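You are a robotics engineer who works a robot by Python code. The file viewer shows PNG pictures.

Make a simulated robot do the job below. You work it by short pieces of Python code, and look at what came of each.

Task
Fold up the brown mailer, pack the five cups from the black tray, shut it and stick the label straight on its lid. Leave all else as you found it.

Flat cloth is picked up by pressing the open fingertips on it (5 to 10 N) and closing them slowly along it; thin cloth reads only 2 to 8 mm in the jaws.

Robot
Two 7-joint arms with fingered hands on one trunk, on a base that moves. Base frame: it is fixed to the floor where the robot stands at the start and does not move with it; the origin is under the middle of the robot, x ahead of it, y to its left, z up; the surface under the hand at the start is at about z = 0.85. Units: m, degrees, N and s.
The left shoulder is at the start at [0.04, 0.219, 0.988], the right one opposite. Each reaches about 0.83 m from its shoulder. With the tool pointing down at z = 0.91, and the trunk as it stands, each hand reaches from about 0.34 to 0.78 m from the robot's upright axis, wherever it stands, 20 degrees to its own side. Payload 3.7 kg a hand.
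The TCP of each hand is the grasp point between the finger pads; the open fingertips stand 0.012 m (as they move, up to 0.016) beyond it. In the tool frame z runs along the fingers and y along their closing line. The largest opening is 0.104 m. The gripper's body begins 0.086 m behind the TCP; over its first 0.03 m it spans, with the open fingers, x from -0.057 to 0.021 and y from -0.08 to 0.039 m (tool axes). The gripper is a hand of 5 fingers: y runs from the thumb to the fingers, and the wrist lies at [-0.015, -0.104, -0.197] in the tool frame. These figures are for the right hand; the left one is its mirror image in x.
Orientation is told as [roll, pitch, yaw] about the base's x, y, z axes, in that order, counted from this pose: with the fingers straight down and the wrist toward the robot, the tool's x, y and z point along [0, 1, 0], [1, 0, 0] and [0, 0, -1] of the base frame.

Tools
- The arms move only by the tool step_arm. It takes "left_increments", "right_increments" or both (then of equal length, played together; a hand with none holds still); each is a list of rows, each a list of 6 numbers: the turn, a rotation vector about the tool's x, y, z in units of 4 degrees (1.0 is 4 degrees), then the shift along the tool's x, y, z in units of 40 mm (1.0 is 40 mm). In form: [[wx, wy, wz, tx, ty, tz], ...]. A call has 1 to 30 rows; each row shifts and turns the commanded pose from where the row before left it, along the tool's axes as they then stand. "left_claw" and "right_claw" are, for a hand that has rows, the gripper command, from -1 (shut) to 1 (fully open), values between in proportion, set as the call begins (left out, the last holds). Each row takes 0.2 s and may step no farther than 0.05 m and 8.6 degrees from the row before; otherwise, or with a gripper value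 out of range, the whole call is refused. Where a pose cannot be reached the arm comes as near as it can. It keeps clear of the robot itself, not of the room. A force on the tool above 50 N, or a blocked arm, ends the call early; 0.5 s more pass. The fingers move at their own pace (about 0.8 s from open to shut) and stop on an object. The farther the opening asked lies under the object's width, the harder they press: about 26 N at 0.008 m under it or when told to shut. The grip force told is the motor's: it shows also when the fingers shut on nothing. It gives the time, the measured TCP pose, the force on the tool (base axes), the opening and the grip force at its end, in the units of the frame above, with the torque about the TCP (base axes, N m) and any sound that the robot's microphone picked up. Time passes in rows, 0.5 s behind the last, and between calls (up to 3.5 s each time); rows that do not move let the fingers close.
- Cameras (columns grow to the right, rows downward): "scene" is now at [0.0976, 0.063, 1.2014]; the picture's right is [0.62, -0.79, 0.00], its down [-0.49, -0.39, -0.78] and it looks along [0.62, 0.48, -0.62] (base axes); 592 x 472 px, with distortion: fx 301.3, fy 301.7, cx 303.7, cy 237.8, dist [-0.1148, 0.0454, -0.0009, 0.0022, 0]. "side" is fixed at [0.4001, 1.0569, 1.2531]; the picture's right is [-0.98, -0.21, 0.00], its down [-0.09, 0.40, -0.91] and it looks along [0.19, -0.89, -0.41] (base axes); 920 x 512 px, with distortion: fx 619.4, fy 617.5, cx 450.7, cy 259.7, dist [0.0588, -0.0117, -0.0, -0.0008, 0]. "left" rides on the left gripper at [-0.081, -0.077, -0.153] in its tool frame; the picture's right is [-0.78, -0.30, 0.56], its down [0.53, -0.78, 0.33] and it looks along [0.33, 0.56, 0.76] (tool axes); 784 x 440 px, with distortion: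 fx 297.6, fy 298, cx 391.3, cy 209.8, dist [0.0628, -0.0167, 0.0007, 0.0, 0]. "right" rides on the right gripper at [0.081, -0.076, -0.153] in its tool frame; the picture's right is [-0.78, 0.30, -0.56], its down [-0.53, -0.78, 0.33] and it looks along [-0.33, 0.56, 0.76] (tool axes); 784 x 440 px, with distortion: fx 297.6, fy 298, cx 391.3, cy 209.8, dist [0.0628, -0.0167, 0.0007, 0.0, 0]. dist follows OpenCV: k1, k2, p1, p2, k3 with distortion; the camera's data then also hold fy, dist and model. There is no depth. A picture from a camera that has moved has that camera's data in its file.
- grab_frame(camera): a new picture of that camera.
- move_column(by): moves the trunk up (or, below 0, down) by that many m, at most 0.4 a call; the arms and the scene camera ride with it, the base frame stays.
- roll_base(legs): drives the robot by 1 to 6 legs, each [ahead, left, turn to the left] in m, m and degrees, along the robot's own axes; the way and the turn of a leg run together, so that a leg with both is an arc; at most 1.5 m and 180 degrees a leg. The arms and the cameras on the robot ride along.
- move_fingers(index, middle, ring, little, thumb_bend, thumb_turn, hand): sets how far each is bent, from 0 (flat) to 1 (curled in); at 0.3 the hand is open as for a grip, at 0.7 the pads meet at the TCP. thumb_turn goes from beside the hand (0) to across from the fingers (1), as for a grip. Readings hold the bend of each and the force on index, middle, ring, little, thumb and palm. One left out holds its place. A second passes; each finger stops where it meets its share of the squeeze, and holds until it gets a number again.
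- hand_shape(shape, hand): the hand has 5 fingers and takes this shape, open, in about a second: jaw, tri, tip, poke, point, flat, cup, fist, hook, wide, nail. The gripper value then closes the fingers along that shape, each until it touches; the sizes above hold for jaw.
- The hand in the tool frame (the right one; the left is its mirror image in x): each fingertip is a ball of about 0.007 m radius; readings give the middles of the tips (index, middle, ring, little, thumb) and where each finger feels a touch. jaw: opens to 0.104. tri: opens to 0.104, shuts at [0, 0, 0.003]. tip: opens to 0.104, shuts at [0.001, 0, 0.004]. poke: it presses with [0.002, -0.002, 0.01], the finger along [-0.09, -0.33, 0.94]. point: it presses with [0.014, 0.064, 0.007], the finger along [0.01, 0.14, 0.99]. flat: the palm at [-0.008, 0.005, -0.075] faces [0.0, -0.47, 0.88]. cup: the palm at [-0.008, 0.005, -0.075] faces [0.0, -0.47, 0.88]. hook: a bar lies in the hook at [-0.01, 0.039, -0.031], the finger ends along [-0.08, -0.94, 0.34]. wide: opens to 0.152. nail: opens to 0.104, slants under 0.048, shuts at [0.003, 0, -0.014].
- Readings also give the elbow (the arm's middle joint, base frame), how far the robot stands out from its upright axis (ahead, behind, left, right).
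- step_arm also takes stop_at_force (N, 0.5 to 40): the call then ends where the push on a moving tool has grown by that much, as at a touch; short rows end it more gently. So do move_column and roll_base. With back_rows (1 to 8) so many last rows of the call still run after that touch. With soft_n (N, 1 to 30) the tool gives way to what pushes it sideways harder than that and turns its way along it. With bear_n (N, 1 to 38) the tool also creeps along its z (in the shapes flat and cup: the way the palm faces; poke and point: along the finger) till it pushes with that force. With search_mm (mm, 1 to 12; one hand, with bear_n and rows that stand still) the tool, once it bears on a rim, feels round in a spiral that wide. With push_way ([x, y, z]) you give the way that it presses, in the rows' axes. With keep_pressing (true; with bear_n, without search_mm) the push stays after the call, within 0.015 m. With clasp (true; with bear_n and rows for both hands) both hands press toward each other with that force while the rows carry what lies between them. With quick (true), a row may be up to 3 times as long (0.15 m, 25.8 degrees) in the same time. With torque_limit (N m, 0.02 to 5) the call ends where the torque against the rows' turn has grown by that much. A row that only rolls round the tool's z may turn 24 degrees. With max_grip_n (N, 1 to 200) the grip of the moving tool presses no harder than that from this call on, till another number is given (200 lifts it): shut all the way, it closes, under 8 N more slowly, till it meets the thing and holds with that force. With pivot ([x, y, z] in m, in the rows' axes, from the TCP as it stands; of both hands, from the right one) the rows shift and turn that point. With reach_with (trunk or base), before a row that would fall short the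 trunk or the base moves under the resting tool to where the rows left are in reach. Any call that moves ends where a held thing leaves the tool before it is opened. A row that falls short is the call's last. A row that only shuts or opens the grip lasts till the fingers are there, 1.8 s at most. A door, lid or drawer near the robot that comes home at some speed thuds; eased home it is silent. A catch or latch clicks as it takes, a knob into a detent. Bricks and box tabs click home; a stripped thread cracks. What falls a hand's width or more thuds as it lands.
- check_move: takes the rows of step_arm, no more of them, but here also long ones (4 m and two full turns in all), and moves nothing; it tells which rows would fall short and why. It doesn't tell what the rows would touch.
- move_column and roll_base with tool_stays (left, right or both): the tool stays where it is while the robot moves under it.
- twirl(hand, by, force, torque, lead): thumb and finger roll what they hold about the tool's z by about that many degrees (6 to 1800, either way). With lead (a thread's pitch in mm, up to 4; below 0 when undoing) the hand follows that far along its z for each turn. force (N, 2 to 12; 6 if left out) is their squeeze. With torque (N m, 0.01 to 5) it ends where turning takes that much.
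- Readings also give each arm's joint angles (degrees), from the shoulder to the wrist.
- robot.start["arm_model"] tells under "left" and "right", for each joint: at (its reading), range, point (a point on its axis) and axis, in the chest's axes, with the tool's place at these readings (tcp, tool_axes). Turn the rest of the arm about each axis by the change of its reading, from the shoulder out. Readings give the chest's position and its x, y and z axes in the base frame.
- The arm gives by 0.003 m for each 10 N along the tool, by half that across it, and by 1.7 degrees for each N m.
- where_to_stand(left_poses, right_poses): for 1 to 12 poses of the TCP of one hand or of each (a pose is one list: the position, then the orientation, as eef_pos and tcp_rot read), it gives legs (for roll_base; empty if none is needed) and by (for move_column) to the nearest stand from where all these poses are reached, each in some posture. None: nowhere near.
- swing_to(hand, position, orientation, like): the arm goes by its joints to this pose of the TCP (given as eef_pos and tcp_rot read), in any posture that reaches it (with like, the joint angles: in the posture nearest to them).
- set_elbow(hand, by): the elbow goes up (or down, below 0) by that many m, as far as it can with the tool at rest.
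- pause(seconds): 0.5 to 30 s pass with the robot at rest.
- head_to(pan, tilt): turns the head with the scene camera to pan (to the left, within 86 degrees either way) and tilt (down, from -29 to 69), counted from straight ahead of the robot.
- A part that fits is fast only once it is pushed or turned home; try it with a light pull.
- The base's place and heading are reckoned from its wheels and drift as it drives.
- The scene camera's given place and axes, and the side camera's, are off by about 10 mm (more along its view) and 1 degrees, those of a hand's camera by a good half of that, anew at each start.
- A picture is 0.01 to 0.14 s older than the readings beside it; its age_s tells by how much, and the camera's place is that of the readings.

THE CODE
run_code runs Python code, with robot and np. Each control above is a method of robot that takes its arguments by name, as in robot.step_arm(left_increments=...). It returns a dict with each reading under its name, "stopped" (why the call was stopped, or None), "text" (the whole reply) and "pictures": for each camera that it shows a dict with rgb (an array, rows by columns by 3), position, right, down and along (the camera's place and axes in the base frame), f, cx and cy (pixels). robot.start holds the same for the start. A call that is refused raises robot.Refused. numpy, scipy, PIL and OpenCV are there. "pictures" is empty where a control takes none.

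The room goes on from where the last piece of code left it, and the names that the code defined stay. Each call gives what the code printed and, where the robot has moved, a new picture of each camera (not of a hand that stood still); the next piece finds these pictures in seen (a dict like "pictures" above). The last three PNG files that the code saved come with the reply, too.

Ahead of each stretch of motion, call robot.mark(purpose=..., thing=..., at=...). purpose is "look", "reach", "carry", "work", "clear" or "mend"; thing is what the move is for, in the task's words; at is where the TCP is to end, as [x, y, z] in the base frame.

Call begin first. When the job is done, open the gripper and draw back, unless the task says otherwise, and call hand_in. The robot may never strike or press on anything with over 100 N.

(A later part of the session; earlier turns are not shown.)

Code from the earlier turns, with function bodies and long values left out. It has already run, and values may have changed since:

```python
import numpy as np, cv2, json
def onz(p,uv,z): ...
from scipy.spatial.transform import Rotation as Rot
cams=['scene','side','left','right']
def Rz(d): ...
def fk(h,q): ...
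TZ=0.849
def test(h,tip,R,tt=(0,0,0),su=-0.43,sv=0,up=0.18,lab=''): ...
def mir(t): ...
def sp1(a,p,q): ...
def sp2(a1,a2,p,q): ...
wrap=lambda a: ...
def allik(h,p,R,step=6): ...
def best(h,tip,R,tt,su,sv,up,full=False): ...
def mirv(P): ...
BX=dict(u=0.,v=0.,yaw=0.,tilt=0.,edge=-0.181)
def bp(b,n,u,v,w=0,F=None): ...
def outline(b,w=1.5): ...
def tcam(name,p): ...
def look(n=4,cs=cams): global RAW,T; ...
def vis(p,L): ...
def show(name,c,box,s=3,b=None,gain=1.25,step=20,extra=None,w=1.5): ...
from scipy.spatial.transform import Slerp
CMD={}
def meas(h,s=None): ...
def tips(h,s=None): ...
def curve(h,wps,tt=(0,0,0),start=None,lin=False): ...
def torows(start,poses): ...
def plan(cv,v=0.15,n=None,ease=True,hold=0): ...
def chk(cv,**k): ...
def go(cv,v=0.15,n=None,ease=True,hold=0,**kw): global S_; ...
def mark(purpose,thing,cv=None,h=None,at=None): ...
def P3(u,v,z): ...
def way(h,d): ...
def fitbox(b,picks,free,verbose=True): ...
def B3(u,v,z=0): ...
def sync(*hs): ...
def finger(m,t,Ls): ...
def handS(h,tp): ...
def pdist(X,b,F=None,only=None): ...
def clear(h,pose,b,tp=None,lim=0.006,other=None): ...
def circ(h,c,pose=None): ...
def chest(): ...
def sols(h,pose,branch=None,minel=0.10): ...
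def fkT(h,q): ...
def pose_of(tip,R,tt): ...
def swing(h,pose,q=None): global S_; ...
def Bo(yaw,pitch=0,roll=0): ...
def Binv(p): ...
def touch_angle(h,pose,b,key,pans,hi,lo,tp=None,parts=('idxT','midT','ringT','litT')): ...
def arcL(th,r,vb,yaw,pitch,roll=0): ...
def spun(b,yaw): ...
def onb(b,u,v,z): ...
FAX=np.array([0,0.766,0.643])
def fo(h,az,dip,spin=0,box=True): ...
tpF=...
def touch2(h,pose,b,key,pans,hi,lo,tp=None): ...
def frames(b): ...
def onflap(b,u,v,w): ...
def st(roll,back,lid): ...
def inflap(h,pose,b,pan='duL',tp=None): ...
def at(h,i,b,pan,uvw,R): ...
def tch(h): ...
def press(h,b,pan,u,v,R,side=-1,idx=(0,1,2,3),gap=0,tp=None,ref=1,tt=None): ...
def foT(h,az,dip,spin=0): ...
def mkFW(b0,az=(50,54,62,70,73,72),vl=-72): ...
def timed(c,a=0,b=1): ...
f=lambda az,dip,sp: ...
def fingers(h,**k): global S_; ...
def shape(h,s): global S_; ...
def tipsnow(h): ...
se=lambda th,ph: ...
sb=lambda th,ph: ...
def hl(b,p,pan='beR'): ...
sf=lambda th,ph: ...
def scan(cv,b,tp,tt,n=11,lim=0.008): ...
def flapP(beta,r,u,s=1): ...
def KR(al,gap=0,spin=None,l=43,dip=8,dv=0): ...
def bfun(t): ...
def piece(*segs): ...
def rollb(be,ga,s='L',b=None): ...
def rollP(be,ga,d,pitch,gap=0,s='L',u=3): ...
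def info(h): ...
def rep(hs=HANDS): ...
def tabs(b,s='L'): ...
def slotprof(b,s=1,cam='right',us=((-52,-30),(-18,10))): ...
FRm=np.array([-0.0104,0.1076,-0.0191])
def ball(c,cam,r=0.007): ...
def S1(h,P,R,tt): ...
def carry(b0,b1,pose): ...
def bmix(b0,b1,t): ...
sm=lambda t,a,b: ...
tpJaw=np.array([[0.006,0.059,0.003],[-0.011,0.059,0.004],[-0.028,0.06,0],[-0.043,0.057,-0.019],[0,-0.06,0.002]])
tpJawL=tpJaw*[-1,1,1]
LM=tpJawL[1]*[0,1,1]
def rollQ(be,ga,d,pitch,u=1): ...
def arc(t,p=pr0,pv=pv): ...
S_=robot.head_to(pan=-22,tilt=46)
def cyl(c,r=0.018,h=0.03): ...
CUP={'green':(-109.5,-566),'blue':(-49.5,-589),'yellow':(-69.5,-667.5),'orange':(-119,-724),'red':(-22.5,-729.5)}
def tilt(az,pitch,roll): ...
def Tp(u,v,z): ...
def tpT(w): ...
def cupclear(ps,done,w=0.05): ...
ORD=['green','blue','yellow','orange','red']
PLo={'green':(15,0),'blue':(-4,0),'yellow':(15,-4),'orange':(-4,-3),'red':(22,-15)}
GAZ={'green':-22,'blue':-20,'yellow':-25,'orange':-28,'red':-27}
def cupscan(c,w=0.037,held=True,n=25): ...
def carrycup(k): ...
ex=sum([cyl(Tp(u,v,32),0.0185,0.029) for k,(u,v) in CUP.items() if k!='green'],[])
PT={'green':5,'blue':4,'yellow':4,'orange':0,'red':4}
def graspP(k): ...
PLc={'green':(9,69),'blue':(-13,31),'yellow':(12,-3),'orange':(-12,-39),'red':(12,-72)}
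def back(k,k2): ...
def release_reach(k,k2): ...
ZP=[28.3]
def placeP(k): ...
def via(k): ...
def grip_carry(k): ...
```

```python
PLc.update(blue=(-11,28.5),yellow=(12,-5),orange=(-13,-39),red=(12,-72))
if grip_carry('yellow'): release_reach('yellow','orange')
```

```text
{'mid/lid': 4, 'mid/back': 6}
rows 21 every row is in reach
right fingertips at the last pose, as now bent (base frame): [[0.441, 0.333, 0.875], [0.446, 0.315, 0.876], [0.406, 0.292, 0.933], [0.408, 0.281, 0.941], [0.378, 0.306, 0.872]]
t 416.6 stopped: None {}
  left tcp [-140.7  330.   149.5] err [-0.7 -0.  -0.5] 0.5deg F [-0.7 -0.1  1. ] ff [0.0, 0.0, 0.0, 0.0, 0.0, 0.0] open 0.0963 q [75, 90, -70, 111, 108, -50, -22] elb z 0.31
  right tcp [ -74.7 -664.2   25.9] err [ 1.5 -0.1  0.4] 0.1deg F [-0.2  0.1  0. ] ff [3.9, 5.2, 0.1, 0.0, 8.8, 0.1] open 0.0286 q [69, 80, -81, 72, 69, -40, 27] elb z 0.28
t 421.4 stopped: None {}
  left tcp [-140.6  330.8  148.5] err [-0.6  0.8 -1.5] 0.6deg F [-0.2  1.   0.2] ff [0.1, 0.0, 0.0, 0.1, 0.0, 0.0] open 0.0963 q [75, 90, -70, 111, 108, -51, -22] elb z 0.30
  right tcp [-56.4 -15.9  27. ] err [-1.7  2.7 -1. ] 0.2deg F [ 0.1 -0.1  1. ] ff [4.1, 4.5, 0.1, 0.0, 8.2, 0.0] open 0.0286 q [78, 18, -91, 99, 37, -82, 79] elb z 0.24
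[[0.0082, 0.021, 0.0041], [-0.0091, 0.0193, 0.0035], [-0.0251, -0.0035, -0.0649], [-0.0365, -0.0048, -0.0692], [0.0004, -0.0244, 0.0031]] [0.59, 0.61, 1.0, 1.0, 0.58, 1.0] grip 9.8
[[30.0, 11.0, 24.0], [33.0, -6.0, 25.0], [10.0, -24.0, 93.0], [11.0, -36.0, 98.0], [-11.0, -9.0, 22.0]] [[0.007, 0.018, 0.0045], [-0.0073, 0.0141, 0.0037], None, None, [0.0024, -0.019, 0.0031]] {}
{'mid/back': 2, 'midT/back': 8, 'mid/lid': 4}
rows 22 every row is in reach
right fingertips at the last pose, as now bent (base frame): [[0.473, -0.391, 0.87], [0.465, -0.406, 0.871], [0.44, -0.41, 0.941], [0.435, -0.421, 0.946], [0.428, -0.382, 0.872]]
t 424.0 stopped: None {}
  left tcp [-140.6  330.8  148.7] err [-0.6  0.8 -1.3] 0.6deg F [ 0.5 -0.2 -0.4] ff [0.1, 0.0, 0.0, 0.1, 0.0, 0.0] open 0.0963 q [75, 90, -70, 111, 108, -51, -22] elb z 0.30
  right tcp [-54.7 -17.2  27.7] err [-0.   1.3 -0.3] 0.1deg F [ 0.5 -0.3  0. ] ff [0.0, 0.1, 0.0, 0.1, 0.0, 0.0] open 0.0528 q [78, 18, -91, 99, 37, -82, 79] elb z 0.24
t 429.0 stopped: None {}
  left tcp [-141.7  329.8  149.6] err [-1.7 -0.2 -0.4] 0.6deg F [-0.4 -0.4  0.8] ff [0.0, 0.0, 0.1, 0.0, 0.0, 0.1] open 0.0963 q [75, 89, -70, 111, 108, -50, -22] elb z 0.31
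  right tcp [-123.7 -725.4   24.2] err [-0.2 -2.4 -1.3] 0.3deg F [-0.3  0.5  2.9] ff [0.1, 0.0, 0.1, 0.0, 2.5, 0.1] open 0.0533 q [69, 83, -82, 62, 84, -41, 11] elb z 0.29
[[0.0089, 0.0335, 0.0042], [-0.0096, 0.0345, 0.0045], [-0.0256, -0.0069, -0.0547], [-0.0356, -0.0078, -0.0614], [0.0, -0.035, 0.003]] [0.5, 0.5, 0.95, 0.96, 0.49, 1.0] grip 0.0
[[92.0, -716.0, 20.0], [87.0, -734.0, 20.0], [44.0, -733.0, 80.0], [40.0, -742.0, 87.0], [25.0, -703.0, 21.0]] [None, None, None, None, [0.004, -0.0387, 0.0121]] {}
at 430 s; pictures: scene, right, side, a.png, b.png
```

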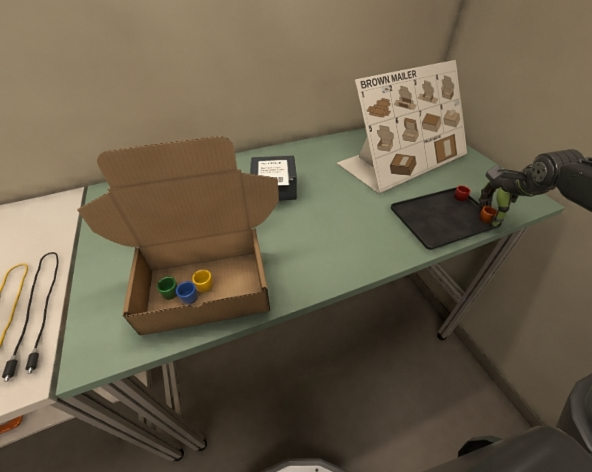

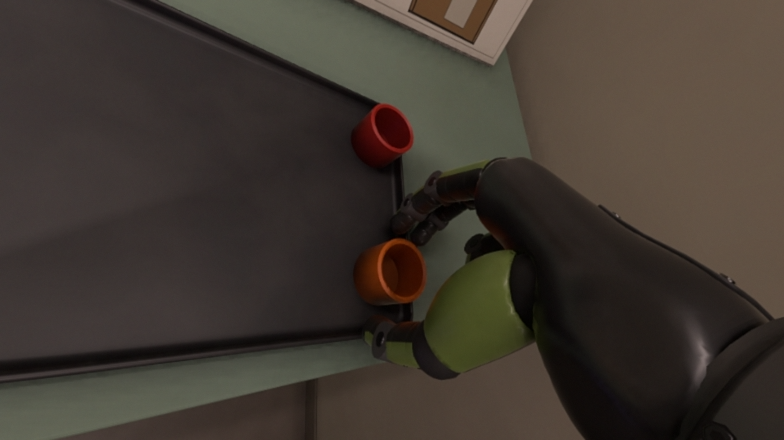

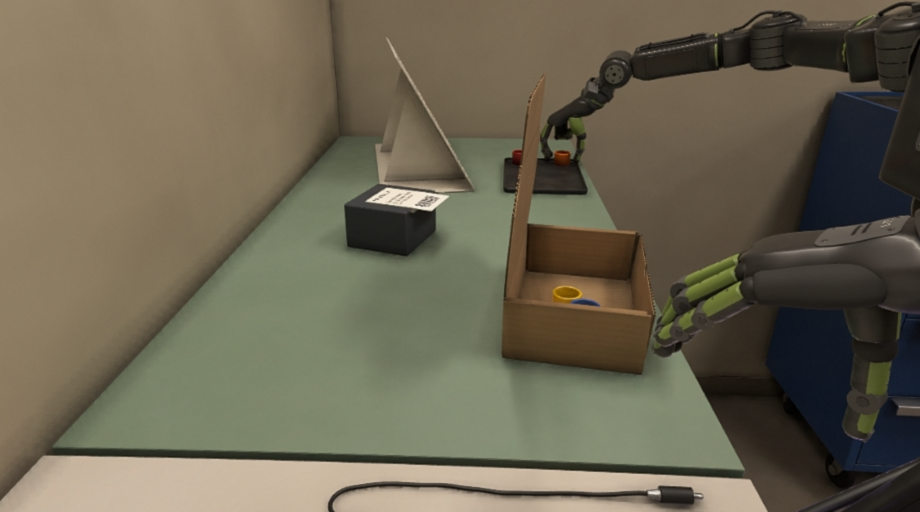

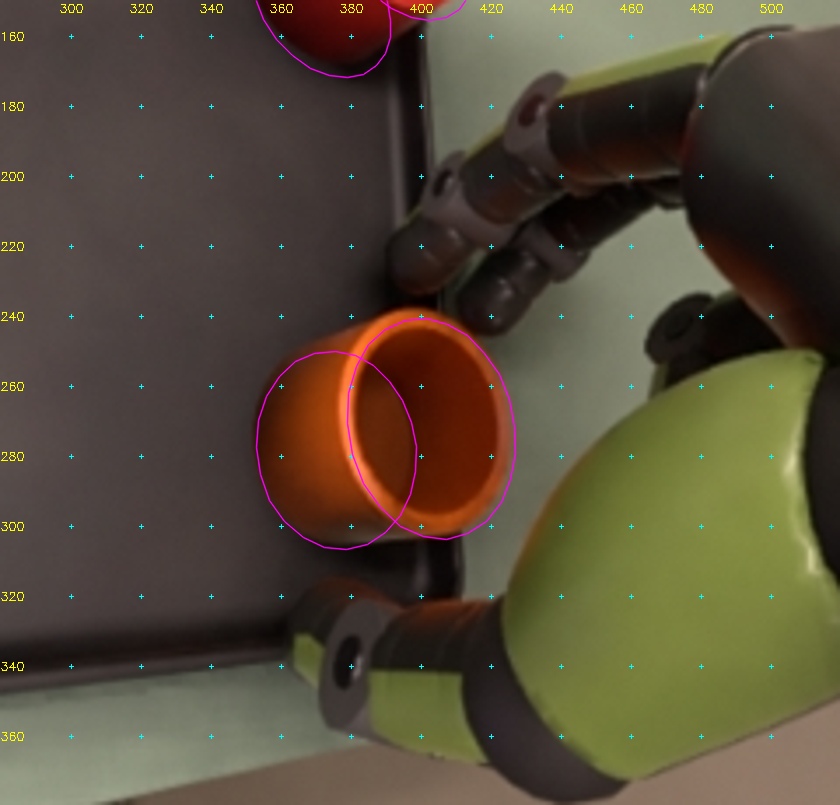

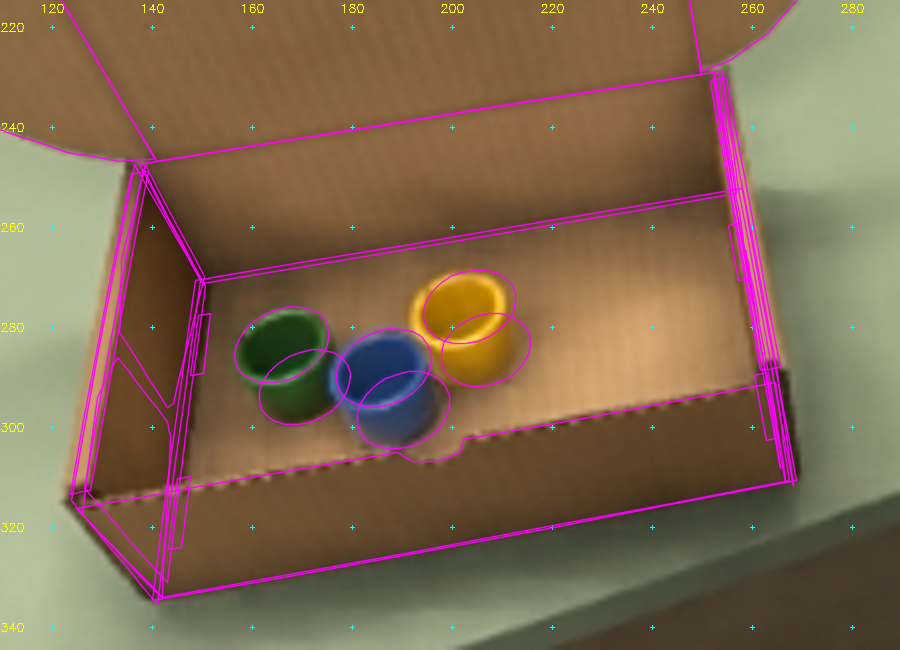

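```python
PLc.update(yellow=(11,-2),orange=(-13,-37),red=(11,-72))
def grip_carry(k,up=0):
    p=CMD['right']; p=(p[0]+[0,0,up*1e-3],p[1])
    mark('reach',k+' cup',at=p[0]); go({'right':(lambda t:p,0.001)},n=1,hold=3,right_claw=-1,max_grip_n=10)
    if not 0.026<S_['right_opening']<0.036 or S_['stopped']: info('right'); return False
    ZP[0]=(meas('right')[0][2]-TZ)*1e3+1.2
    c=curve('right',via(k)); print(cupscan(c)); r=chk({'right':c},v=0.2)
    if 'every row is in reach' not in r['text']: return False
    cv={'right':c}; mark('carry',k+' cup',cv); go(cv,v=0.2); info('right')
    return not S_['stopped'] and 0.026<S_['right_opening']<0.036 and abs(S_['right_ft_force'][2])<8
def graspP(k): u,v=CUP[k]; return Tp(u+1,v+1.5,27.5),tilt(GAZ[k],PT[k],PLo[k][1])
if grip_carry('orange',2.5): release_reach('orange','red')
```

```text
t 432.1 stopped: None {}
  left tcp [-141.3  329.3  149.7] err [-1.3 -0.7 -0.3] 0.6deg F [0.5 0.  1.2] ff [0.1, 0.0, 0.0, 0.0, 0.0, 0.0] open 0.0963 q [75, 89, -70, 111, 108, -50, -22] elb z 0.31
  right tcp [-121.5 -723.8   26.3] err [ 2.  -0.8 -1.7] 0.2deg F [ 0.2  0.1 -0.1] ff [4.3, 2.8, 0.0, 0.0, 6.7, 0.1] open 0.0302 q [69, 83, -82, 62, 84, -42, 11] elb z 0.28
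{}
rows 22 every row is in reach
right fingertips at the last pose, as now bent (base frame): [[0.407, 0.29, 0.872], [0.405, 0.274, 0.874], [0.378, 0.263, 0.943], [0.376, 0.251, 0.949], [0.362, 0.286, 0.874]]
t 438.4 stopped: None {}
  left tcp [-139.3  331.7  148.8] err [ 0.7  1.7 -1.2] 0.6deg F [0.3 0.7 0.2] ff [0.1, 0.0, 0.0, 0.0, 0.0, 0.0] open 0.0963 q [74, 90, -69, 111, 108, -50, -22] elb z 0.30
  right tcp [-83.3 -47.6  27.7] err [ 1.1 -1.4  0.2] 0.3deg F [-0.2  0.6  0. ] ff [5.0, 3.8, 0.0, 0.1, 8.5, 0.0] open 0.0289 q [79, 18, -91, 102, 42, -95, 96] elb z 0.24
[[0.0084, 0.021, 0.0036], [-0.0089, 0.0193, 0.0037], [-0.0251, -0.0049, -0.0659], [-0.0372, -0.0065, -0.0707], [-0.0012, -0.0244, 0.0039]] [0.59, 0.61, 1.0, 1.0, 0.58, 1.0] grip 10.1
[[12.0, -31.0, 24.0], [9.0, -49.0, 24.0], [-16.0, -59.0, 95.0], [-18.0, -71.0, 100.0], [-34.0, -38.0, 24.0]] [[0.0079, 0.0175, 0.0045], [-0.0068, 0.0151, 0.0033], None, None, [0.0005, -0.0184, 0.0031]] {}
{}
rows 21 every row is in reach
right fingertips at the last pose, as now bent (base frame): [[0.571, -0.377, 0.872], [0.564, -0.392, 0.876], [0.537, -0.381, 0.946], [0.532, -0.391, 0.954], [0.525, -0.372, 0.872]]
t 440.5 stopped: None {}
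  left tcp [-139.3  331.8  148.8] err [ 0.7  1.8 -1.2] 0.6deg F [0.6 0.2 0.3] ff [0.0, 0.0, 0.1, 0.0, 0.0, 0.0] open 0.0963 q [74, 90, -69, 111, 108, -50, -22] elb z 0.30
  right tcp [-83.7 -47.2  27.5] err [ 0.8 -1.   0. ] 0.3deg F [-0.1  0.7 -0.1] ff [0.0, 0.1, 0.0, 0.0, 0.1, 0.0] open 0.0534 q [79, 18, -92, 102, 42, -95, 96] elb z 0.24
t 445.4 stopped: None {}
  left tcp [-140.1  329.   150.2] err [-0.1 -1.   0.2] 0.6deg F [-0.1 -0.1  0.3] ff [0.0, 0.0, 0.1, 0.0, 0.0, 0.1] open 0.0963 q [74, 90, -69, 111, 108, -51, -22] elb z 0.30
  right tcp [ -22.6 -725.5   27. ] err [ 2.1 -1.1 -0.5] 0.3deg F [0.5 0.4 1. ] ff [0.0, 0.1, 0.0, 0.1, 0.0, 0.1] open 0.0532 q [75, 63, -83, 42, 68, -42, 12] elb z 0.26
[[0.0082, 0.0329, 0.0041], [-0.0087, 0.0334, 0.0044], [-0.0246, -0.0067, -0.055], [-0.0364, -0.0076, -0.0619], [-0.0004, -0.0343, 0.0029]] [0.49, 0.5, 0.95, 0.96, 0.5, 1.0] grip 0.1
[[191.0, -701.0, 23.0], [187.0, -717.0, 27.0], [145.0, -704.0, 86.0], [141.0, -713.0, 96.0], [125.0, -689.0, 22.0]] None {}
at 446 s; pictures: scene, right, side, a.png, b.png
```

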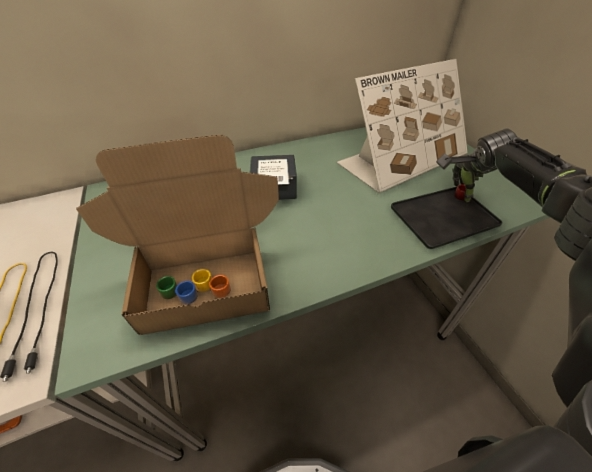

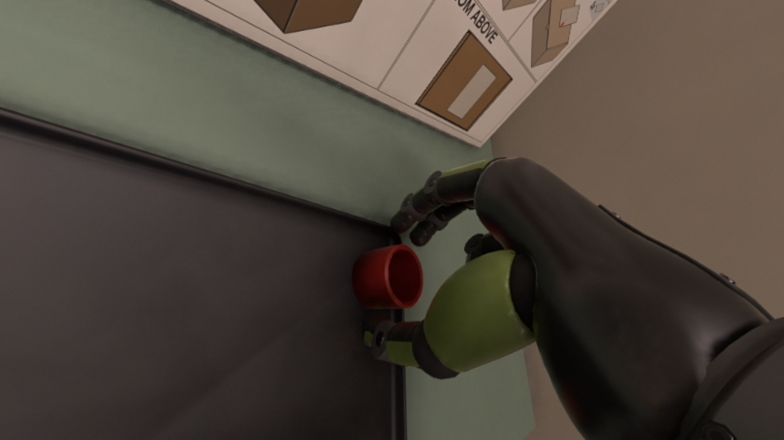

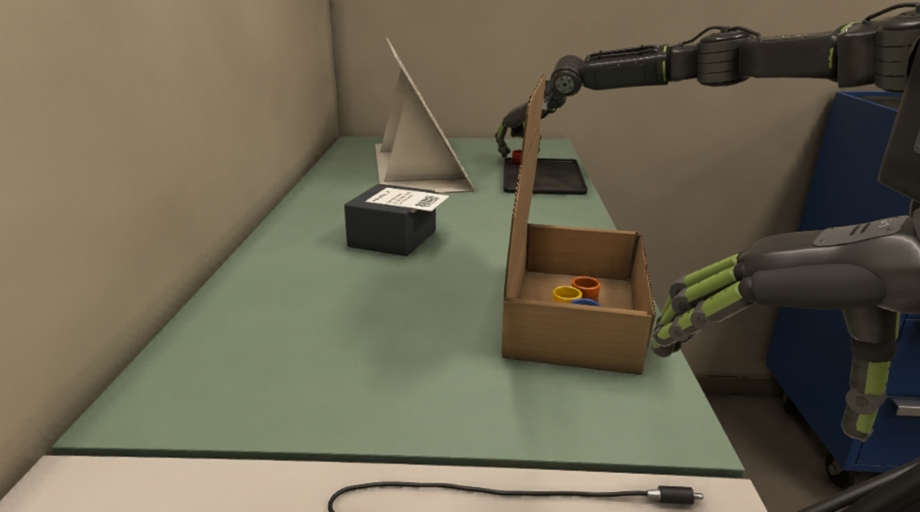

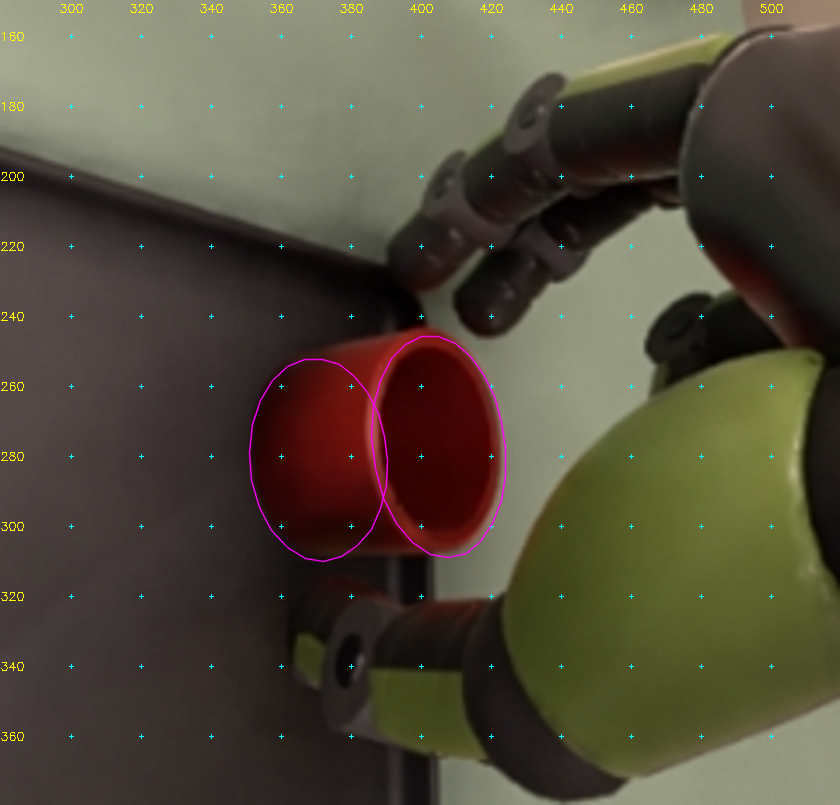

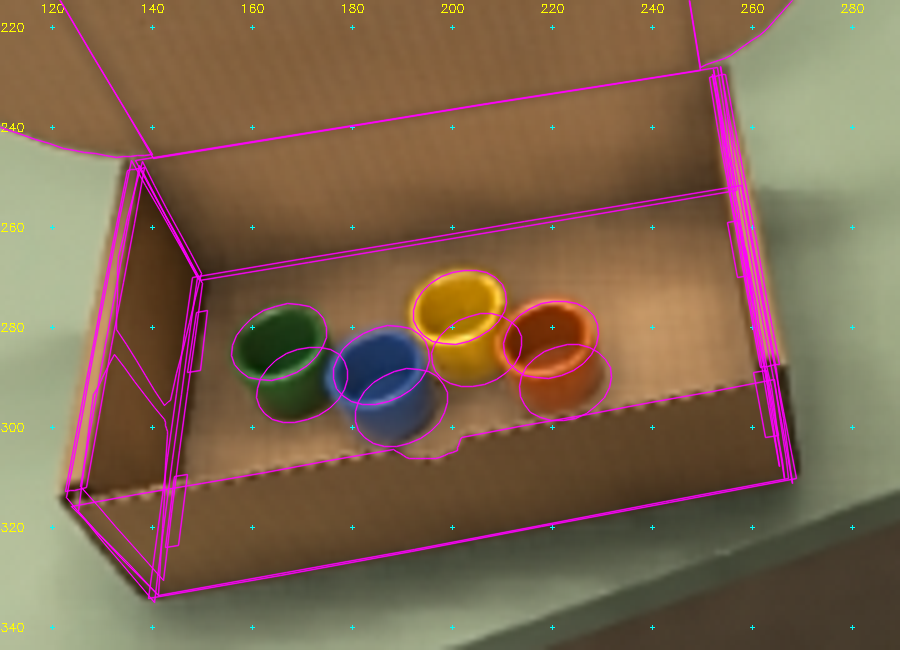

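```python
PLc.update(red=(11,-72))
print(grip_carry('red',-1))
look(4); show('a.png','right',(250,100,550,400),3.2,None,step=20,gain=1.6,extra=cyl(B3(*PLc['red'],32),0.0185,0.029))
```

```text
t 448.5 stopped: None {}
  left tcp [-140.2  329.1  150.2] err [-0.2 -0.9  0.2] 0.6deg F [-0.5  0.1  0.3] ff [0.0, 0.1, 0.0, 0.0, 0.0, 0.0] open 0.0963 q [74, 90, -69, 111, 108, -51, -22] elb z 0.30
  right tcp [ -23.5 -723.1   25.6] err [ 1.2  1.4 -0.9] 0.3deg F [-0.1 -0.1  1.1] ff [3.9, 3.3, 0.1, 0.0, 7.0, 0.0] open 0.0289 q [75, 63, -83, 42, 68, -42, 12] elb z 0.26
{}
rows 22 every row is in reach
right fingertips at the last pose, as now bent (base frame): [[0.425, 0.264, 0.871], [0.431, 0.247, 0.876], [0.403, 0.238, 0.944], [0.405, 0.227, 0.952], [0.387, 0.238, 0.872]]
t 454.6 stopped: None {}
  left tcp [-139.6  330.   149.2] err [ 0.4  0.  -0.8] 0.6deg F [ 0.9  0.1 -0.6] ff [0.0, 0.1, 0.1, 0.0, 0.1, 0.0] open 0.0963 q [74, 90, -69, 111, 108, -51, -22] elb z 0.30
  right tcp [-66.8 -84.3  25.9] err [-0.5  0.3 -0.9] 0.1deg F [ 0.2  0.5 -0.1] ff [3.9, 2.5, 0.0, 0.1, 6.4, 0.1] open 0.0279 q [79, 26, -94, 108, 35, -84, 69] elb z 0.24
[[0.0091, 0.0194, 0.0037], [-0.0094, 0.0193, 0.0037], [-0.0254, -0.004, -0.0658], [-0.0371, -0.0053, -0.0707], [-0.0001, -0.0252, 0.0038]] [0.59, 0.61, 1.0, 1.0, 0.57, 1.0] grip 7.0
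[[28.0, -57.0, 21.0], [34.0, -73.0, 26.0], [7.0, -82.0, 96.0], [10.0, -92.0, 103.0], [-10.0, -83.0, 21.0]] [[0.0097, 0.0155, 0.0048], [-0.0069, 0.0142, 0.003], None, None, [0.0004, -0.0194, 0.0032]] {}
True
at 457 s; pictures: scene, right, side, a.png
```

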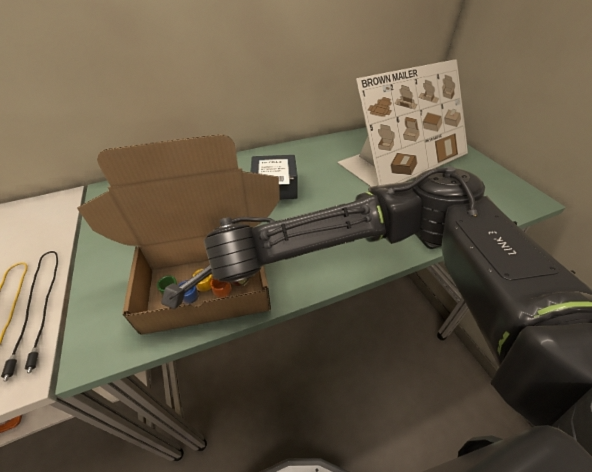

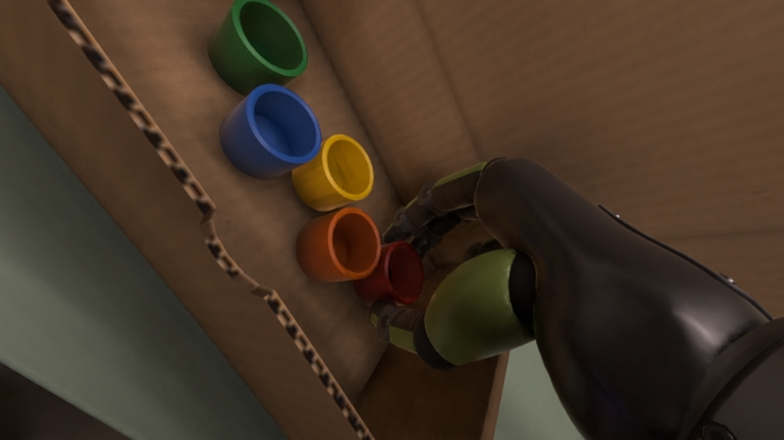

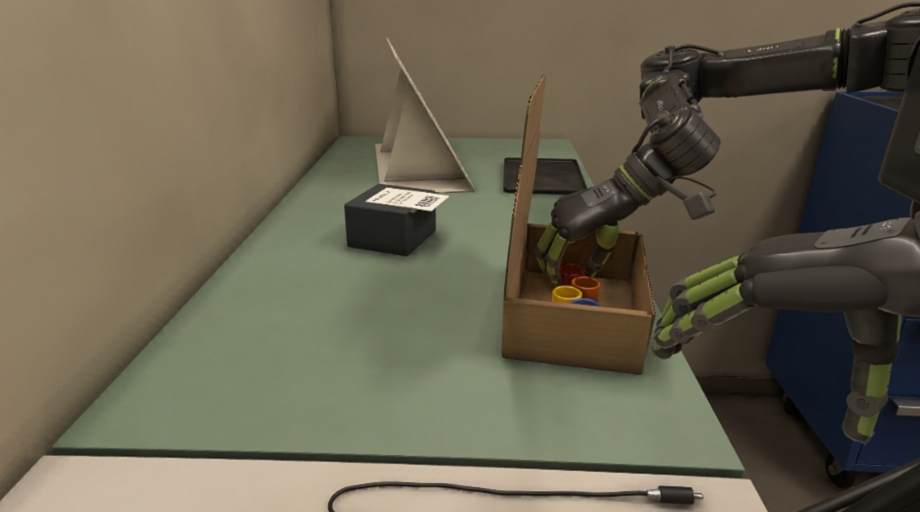

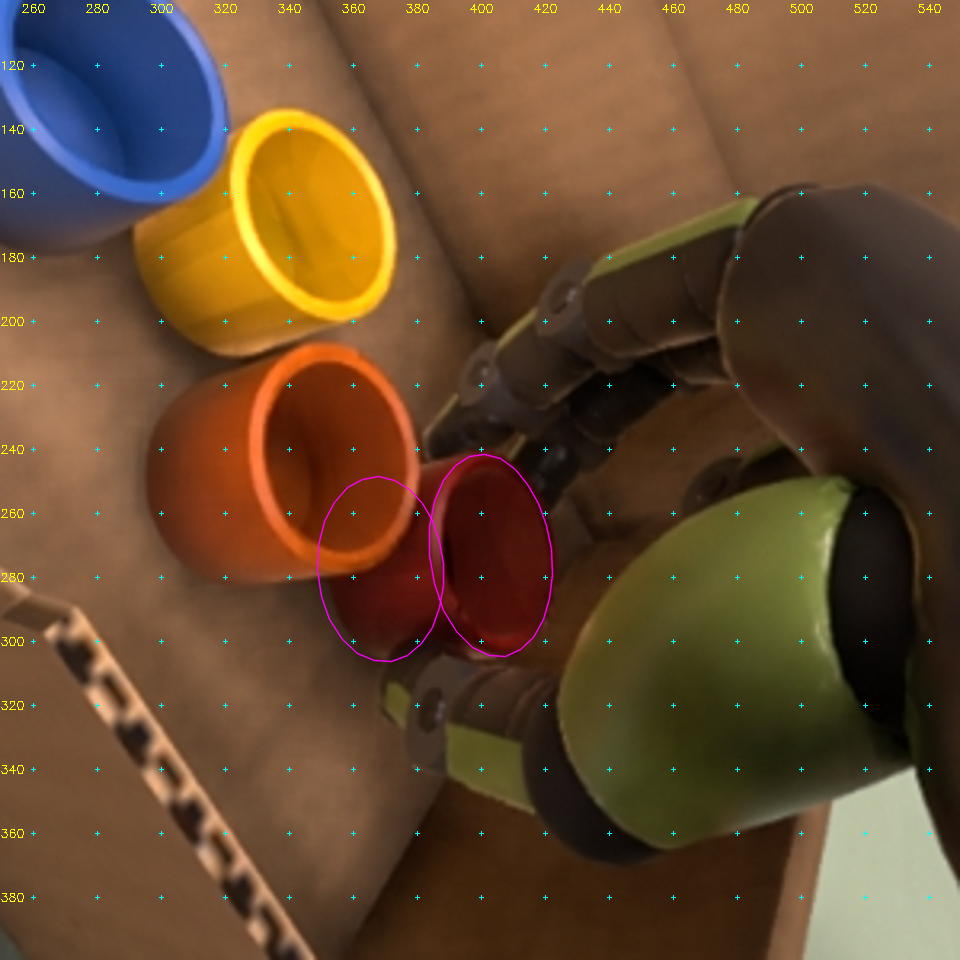

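```python
CB=[(9,69),(-11,29),(11,-2),(-12,-37),(11,-72)]
def cupd(h,ps,tp):
    N,X,r=handS(h,tp); Xw=ps[0]+X@ps[1].T
    return round(min(min(np.hypot(np.maximum(np.linalg.norm((Xw-B3(*c))[:,:2],axis=1)-0.0185,0),np.maximum(Xw[:,2]-TZ-0.033,0))-r)*1e3 for c in CB))
def lidb(psi,th=None,dL=None,dR=None,back=None):
    b=dict(BX); 
    if back is not None: b['back']=back
    b['lid']=psi-(b['back']-90)
    for k,x in(('tuck',th),('duL',dL),('duR',dR)):
        if x is not None: b[k]=x
    return b
FX=np.array(FAX)/np.linalg.norm(FAX); FN=np.array([0,-FX[2],FX[1]]); print(FX,FN)
def CT(o): return FRm-FX*o*1e-3+FN*0.008
def edgeP(psi,th,o,dz,az=35,dip=0,v=-25):
    R=fo('right',az,dip); return (bp(lidb(psi,th),'tuck',370,v,0)+[0,0,dz*1e-3]-R@CT(o)+R@FRm,R)
def tipP(psi,th,t,az,dip,v=-15): return (bp(lidb(psi,th),'tuck',302+t,v,-9),fo('right',az,dip))
for az in(-15,-25,-35):
  for u,v in((-44,2),(-42,6),(-46,6)):
    R=Bo(az,-3); ps=(B3(u,v,10)-R@LM,R); print(az,u,v,{k:x for k,x in clear('left',ps,BX,tpJawL,0.012).items() if 'base' not in k and 'table' not in k},cupd('left',ps,tpJawL),S1('left',B3(u,v,5),R,LM))
R=Bo(-22,-3); HL=(B3(-44,4,10)-R@LM,R)
TK=[('e',4.3,0,28,14),('e',5,0,28,-4),('e',13,4,28,-6),('e',6,30,28,-8),('e',4,60,25,-3),('e',4,85,19,0),('t',4,110,50,34,14),('t',2,140,52,33,22),('t',0,167,54,32,25)]
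for k in TK:
    P,R=(edgeP if k[0]=='e' else tipP)(*k[1:]); ps=(P-R@FRm,R)
    print(k,np.round(Binv(P)),clear('right',ps,lidb(k[1],k[2]),tpF['right'],0.006,other=('left',HL,tpJawL)),S1('right',P,R,FRm))
```

```text
[0.        0.7659215 0.6429341] [ 0.        -0.6429341  0.7659215]
-15 -44 2 {'idx/front': 10, 'palm/front': 12} -4 [(21, [101, 30, -120, 123, 46, -56, 87])]
-15 -42 6 {'palm/front': 11} -6 [(21, [101, 30, -120, 123, 46, -56, 86])]
-15 -46 6 {'idx/front': 10, 'palm/front': 11} -2 [(21, [106, 28, -126, 123, 45, -52, 92])]
-25 -44 2 {'idx/front': 11, 'palm/front': 10} -8 [(23, [100, 34, -120, 121, 49, -48, 72])]
-25 -42 6 {'idx/front': 11, 'palm/front': 10} -8 [(23, [100, 35, -120, 121, 49, -48, 71])]
-25 -46 6 {'idx/front': 8, 'palm/front': 9} -7 [(22, [100, 35, -120, 122, 48, -48, 72])]
-35 -44 2 {'idx/front': 10, 'palm/front': 10} -8 [(26, [100, 37, -120, 118, 56, -40, 54])]
-35 -42 6 {'idx/front': 10, 'palm/front': 10} -8 [(26, [100, 38, -120, 118, 57, -40, 53])]
-35 -46 6 {'idx/front': 6, 'palm/front': 9} -8 [(25, [100, 38, -120, 119, 56, -40, 54])]
('e', 4.3, 0, 28, 14) [ 86.  -9. 315.] {} [(18, [124, 35, -126, 126, 11, -51, 114])]
('e', 5, 0, 28, -4) [ 83.  -9. 297.] {'idx/tuck': 5, 'idxT/tuck': -9, 'mid/tuck': 3, 'midT/tuck': 3, 'ring/tuck': -1, 'ringT/tuck': 5, 'lit/tuck': -2, 'litT/tuck': -2} [(18, [121, 35, -126, 126, 8, -53, 115])]
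('e', 13, 4, 28, -6) [ 49.  -9. 289.] {'idx/tuck': 4, 'idxT/tuck': -9, 'mid/tuck': 1, 'midT/tuck': 1, 'ring/tuck': -3, 'ringT/tuck': 4, 'lit/tuck': -4, 'litT/tuck': -3} [(11, [126, 31, -132, 133, 6, -60, 123])]
('e', 6, 30, 28, -8) [ 47.  -9. 280.] {'idx/tuck': 4, 'idxT/tuck': -7, 'mid/tuck': 0, 'midT/tuck': 0, 'ring/tuck': -5, 'ringT/tuck': 2, 'lit/tuck': -5, 'litT/tuck': -4} [(11, [124, 31, -132, 133, 4, -61, 123])]
('e', 4, 60, 25, -3) [ 28. -11. 260.] {'idxT/tuck': -7, 'mid/tuck': 3, 'midT/tuck': 3, 'ring/tuck': 0, 'ringT/tuck': 2, 'lit/tuck': -2, 'litT/tuck': -4} [(8, [126, 25, -138, 136, 0, -67, 132])]
('e', 4, 85, 19, 0) [ 17. -14. 235.] {'idxT/tuck': -1, 'mid/tuck': 5, 'midT/tuck': 0, 'ring/tuck': 2, 'ringT/tuck': -4, 'lit/tuck': 0, 'litT/tuck': -7} [(6, [120, 26, -138, 138, -4, -72, 130])]
('t', 4, 110, 50, 34, 14) [ 20. -15. 213.] {'midT/tuck': 1, 'ringT/tuck': -2, 'litT/tuck': 5} [(7, [131, 23, -138, 137, 17, -57, 128])]
('t', 2, 140, 52, 33, 22) [ 35. -15. 190.] {'midT/tuck': 2, 'ringT/tuck': -1} [(12, [128, 27, -132, 132, 32, -51, 112])]
('t', 0, 167, 54, 32, 25) [ 59. -15. 175.] {'midT/tuck': 2, 'ringT/tuck': -1} [(17, [121, 30, -126, 127, 39, -51, 101])]
at 457 s; pictures: none, as the robot has not moved
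```

```python
def handD(h,tp):
    N,X,r=handS(h,tp); N2,X2,r2=list(N),list(X),list(r)
    for i in range(len(N)-1):
        if N[i]==N[i+1] and np.linalg.norm(X[i]-X[i+1])<0.02:
            for s in(1/3,2/3): N2.append(N[i]); X2.append(X[i]*(1-s)+X[i+1]*s); r2.append(r[i]*(1-s)+r[i+1]*s)
    return N2,np.array(X2),np.array(r2)
def gaps(h,ps,b,tp,pan):
    N,X,r=handD(h,tp); Xw=ps[0]+X@ps[1].T; d=pdist(Xw,b,only=[pan])[pan]-r; o={}; R,t=frames(b)[pan]
    for i in np.argsort(d):
        k=N[i].rstrip('T')
        if k not in o and d[i]<0.008: o[k]=(round(d[i]*1e3,1),np.round((Xw[i]-t)@R*1e3).astype(int).tolist()[:2])
    return d.min(),o
def settle(h,P,R,tt,b,tp,pan,dirn,start=0.03):
    "move the tool point along dirn from start before P until the hand touches the panel"
    dirn=np.array(dirn,float); dirn/=np.linalg.norm(dirn); Q=P-dirn*start
    for _ in range(60):
        g=gaps(h,(Q-R@tt,R),b,tp,pan)[0]
        if g<0.0002: break
        Q=Q+dirn*g
    return Q
for az in(5,0,-8):
  for u,v in((-44,-8),(-46,-4),(-46,-10)):
    R=Bo(az,-3); ps=(B3(u,v,10)-R@LM,R); print(az,u,v,{k:x for k,x in clear('left',ps,BX,tpJawL,0.012).items() if 'base' not in k and 'table' not in k},cupd('left',ps,tpJawL),S1('left',B3(u,v,5),R,LM))
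R=Bo(-5,-3); HL=(B3(-45,-6,10)-R@LM,R)
def edgeP(psi,th,ov,dz,az=58,dip=0,sp=-5,v=25):
    b=lidb(psi,th); R=fo('right',az,dip,sp); P=bp(b,'tuck',370,v,0)+Rz(BX['yaw'])@np.array([ov,0,8])*1e-3
    return settle('right',P,R,FRm,b,tpF['right'],'tuck',[0,0,-1])+[0,0,dz*1e-3],R
def tipP(psi,th,t,az,dip,sp=0,v=20):
    b=lidb(psi,th); R=fo('right',az,dip,sp); n=frames(b)['tuck'][0][:,2]
    return settle('right',bp(b,'tuck',302+t,v,-9),R,FRm,b,tpF['right'],'tuck',n),R
TK=[('e',4.3,0,12,0),('e',13,4,12,0),('e',6,30,12,0),('e',4,60,10,0),('e',4,85,6,0),('t',4,110,56,56,12),('t',2,140,58,54,18),('t',0,167,58,52,20)]
for k in TK:
    P,R=(edgeP if k[0]=='e' else tipP)(*k[1:]); ps=(P-R@FRm,R)
    print(k,np.round(Binv(P)),gaps('right',ps,lidb(k[1],k[2]),tpF['right'],'tuck')[1],{a:x for a,x in clear('right',ps,lidb(k[1],k[2]),tpF['right'],0.012,other=('left',HL,tpJawL)).items() if 'tuck' not in a},S1('right',P,R,FRm))
```

```text
5 -44 -8 {'idx/front': 11, 'palm/front': 10, 'ring/front': 11, 'lit/front': 5} 6 [(23, [102, 17, -120, 121, 51, -70, 112])]
5 -46 -4 {'idx/front': 10, 'palm/front': 10, 'ring/front': 10, 'lit/front': 4} 8 [(23, [102, 17, -120, 121, 50, -71, 112])]
5 -46 -10 {'idx/front': 10, 'palm/front': 10, 'ring/front': 10, 'lit/front': 4} 9 [(23, [102, 16, -120, 121, 51, -71, 113])]
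0 -44 -8 {'idx/front': 11, 'palm/front': 10, 'lit/front': 8} 4 [(22, [102, 19, -120, 122, 49, -67, 107])]
0 -46 -4 {'idx/front': 9, 'palm/front': 10, 'ring/front': 12, 'lit/front': 6} 5 [(22, [102, 20, -120, 122, 48, -68, 107])]
0 -46 -10 {'idx/front': 9, 'palm/front': 10, 'ring/front': 12, 'lit/front': 6} 7 [(22, [102, 19, -120, 122, 49, -68, 107])]
-8 -44 -8 {'idx/front': 10, 'palm/front': 10} 1 [(22, [101, 24, -120, 122, 46, -62, 98])]
-8 -46 -4 {'idx/front': 8, 'palm/front': 9, 'lit/front': 11} 2 [(21, [107, 22, -126, 123, 46, -58, 102])]
-8 -46 -10 {'idx/front': 8, 'palm/front': 9, 'lit/front': 11} 3 [(21, [101, 24, -120, 123, 46, -62, 98])]
('e', 4.3, 0, 12, 0) [ 75.  25. 304.] {'lit': (np.float64(0.1), [380, -74]), 'palm': (np.float64(4.7), [376, -91]), 'idx': (np.float64(4.8), [375, 27]), 'mid': (np.float64(5.6), [382, 18]), 'ring': (np.float64(6.8), [387, -39])} {} [(30, [110, 46, -114, 114, 7, -16, 90])]
('e', 13, 4, 12, 0) [ 38.  25. 297.] {'lit': (np.float64(0.1), [381, -74]), 'idx': (np.float64(4.8), [378, 27]), 'palm': (np.float64(4.8), [380, -91]), 'mid': (np.float64(5.6), [380, 18]), 'ring': (np.float64(6.8), [387, -39])} {} [(22, [115, 46, -120, 122, -2, -23, 102])]
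('e', 6, 30, 12, 0) [ 36.  25. 290.] {'lit': (np.float64(0.1), [381, -74]), 'idx': (np.float64(4.8), [381, 27]), 'palm': (np.float64(4.9), [384, -91]), 'mid': (np.float64(5.6), [376, 18]), 'ring': (np.float64(6.8), [387, -39])} {} [(21, [113, 46, -120, 123, -4, -24, 103])]
('e', 4, 60, 10, 0) [ 18.  25. 264.] {'lit': (np.float64(0.1), [379, -71]), 'mid': (np.float64(3.2), [366, 23]), 'ring': (np.float64(6.1), [374, -24]), 'idx': (np.float64(6.4), [385, 27]), 'palm': (np.float64(6.5), [389, -91])} {} [(18, [114, 45, -126, 126, -15, -29, 113])]
('e', 4, 85, 6, 0) [  7.  25. 238.] {'lit': (np.float64(0.0), [346, -30]), 'ring': (np.float64(1.3), [351, 3]), 'mid': (np.float64(2.7), [365, 23])} {'cam/hand': 12} [(17, [109, 45, -126, 127, -20, -33, 113])]
('t', 4, 110, 56, 56, 12) [ 12.  20. 216.] {'ring': (np.float64(0.0), [347, -2]), 'lit': (np.float64(0.5), [343, -36]), 'mid': (np.float64(6.8), [359, 18])} {} [(16, [116, 44, -126, 128, 12, -28, 96])]
('t', 2, 140, 58, 54, 18) [ 25.  20. 191.] {'ring': (np.float64(0.0), [353, -3]), 'lit': (np.float64(1.0), [347, -36])} {} [(19, [116, 41, -126, 125, 25, -29, 87])]
('t', 0, 167, 58, 52, 20) [ 48.  20. 174.] {'lit': (np.float64(-0.0), [351, -37]), 'ring': (np.float64(0.2), [357, -3])} {'litT/lid': 11} [(23, [110, 41, -120, 121, 33, -31, 77])]
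at 457 s; pictures: none, as the robot has not moved
```

```python
def flapQ(h,th,hh,az,dip,sp,s=66,psi=4,tk=100):
    sd='R' if h=='right' else 'L'; sg=-1 if h=='right' else 1; n_='du'+sd
    b=lidb(psi,tk); b[n_]=th; R=fo(h,-sg*az,dip,sp); n=frames(b)[n_][0][:,2]; tt=FRm*([1,1,1] if h=='right' else [-1,1,1])
    return settle(h,bp(b,n_,151+s,sg*(111+hh),-9),R,tt,b,tpF[h],n_,n),R,b
FK=[(-3,38,86,8,72),(20,42,86,8,72),(50,48,82,10,72),(90,52,70,14,72),(130,53,54,18,72),(168,54,42,20,72)]
R=Bo(-2,-3); HL=(B3(-46,-8,10)-R@LM,R)
for k in FK:
    P,R,b=flapQ('right',*k); ps=(P-R@FRm,R)
    print(k,np.round(Binv(P)),gaps('right',ps,b,tpF['right'],'duR')[1],{a:x for a,x in clear('right',ps,b,tpF['right'],0.012,other=('left',HL,tpJawL)).items() if 'duR' not in a},S1('right',P,R,FRm))
FLm=FRm*[-1,1,1]; RM=LM.copy()
for az in(2,10): 
  for v in (6,0):
    R=Bo(az,-3); HR=(B3(-46,v,10)-R@RM,R); print(az,v,{k:x for k,x in clear('right',HR,BX,tpJaw,0.012).items() if 'base' not in k and 'table' not in k},cupd('right',HR,tpJaw),S1('right',B3(-46,v,5),R,RM))
R=Bo(4,-3); HR=(B3(-46,6,10)-R@RM,R)
for k in FK:
    P,R,b=flapQ('left',*k); ps=(P-R@FLm,R)
    print(k,np.round(Binv(P)),{a:x for a,x in clear('left',ps,b,tpF['left'],0.012,other=('right',HR,tpJaw)).items() if 'duL' not in a},S1('left',P,R,FLm))
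```

```text
(-3, 38, 86, 8, 72) [  96. -148.  142.] {'idx': (np.float64(0.0), [240, -156])} {} [(31, [47, 45, -36, 68, 133, -84, -8])]
(20, 42, 86, 8, 72) [  76. -156.  141.] {'idx': (np.float64(0.0), [240, -163]), 'mid': (np.float64(7.8), [217, -155])} {} [(31, [41, 47, -30, 74, 131, -84, -6])]
(50, 48, 82, 10, 72) [  45. -150.  139.] {'idx': (np.float64(0.0), [240, -171]), 'mid': (np.float64(3.8), [217, -160])} {} [(37, [29, 48, -18, 89, 124, -78, 3])]
(90, 52, 70, 14, 72) [  23. -118.  137.] {'idx': (np.float64(0.0), [241, -174]), 'mid': (np.float64(0.3), [217, -163])} {} [(32, [34, 66, -42, 112, 129, -42, 11])]
(130, 53, 54, 18, 72) [ 30. -82. 138.] {'mid': (np.float64(-0.0), [218, -163]), 'idx': (np.float64(2.1), [241, -173])} {} [(17, [100, 64, -120, 127, 18, -6, 142])]
(168, 54, 42, 20, 72) [ 56. -60. 140.] {'mid': (np.float64(-0.0), [218, -164]), 'idx': (np.float64(5.5), [241, -172])} {'midT/lid': 11, 'thb/tuck': 3, 'thbT/tuck': -2} [(15, [92, 55, -108, 129, 15, -29, 152])]
2 6 {'idx/front': 9, 'palm/front': 9, 'lit/front': 7} 7 [(29, [98, 6, -114, 111, 57, -81, 121])]
2 0 {'idx/front': 9, 'palm/front': 9, 'lit/front': 7} 4 [(30, [98, 7, -114, 113, 57, -82, 121])]
10 6 {'idx/front': 7, 'palm/front': 9} 1 [(29, [97, 10, -114, 115, 53, -78, 114])]
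10 0 {'idx/front': 8, 'palm/front': 10} 1 [(28, [97, 11, -114, 116, 53, -78, 114])]
(-3, 38, 86, 8, 72) [ 96. 148. 142.] {} None
(20, 42, 86, 8, 72) [ 76. 156. 141.] {} None
(50, 48, 82, 10, 72) [ 45. 150. 139.] {} [(10, [74, 36, -78, 33, 154, -105, -29])]
(90, 52, 70, 14, 72) [ 23. 118. 137.] {} [(32, [47, 46, -36, 77, 128, -83, -1])]
(130, 53, 54, 18, 72) [ 30.  82. 138.] {} [(42, [43, 55, -42, 102, 119, -54, 20])]
(168, 54, 42, 20, 72) [ 56.  60. 140.] {'midT/lid': 11, 'thb/tuck': 3, 'thbT/tuck': -2} [(34, [89, 59, -102, 110, 130, -17, 28])]
at 457 s; pictures: none, as the robot has not moved
```

```python
look(4)
print(cams)
show('a.png','scene',(0,0,592,472),2,b=BX,step=50)
show('b.png','side',(200,100,750,512),2,b=BX,step=50)
show('c.png','right',(0,0,784,440),1.5,step=50)
```

```text
['scene', 'side', 'left', 'right']
at 460 s; pictures: a.png, b.png, c.png
```

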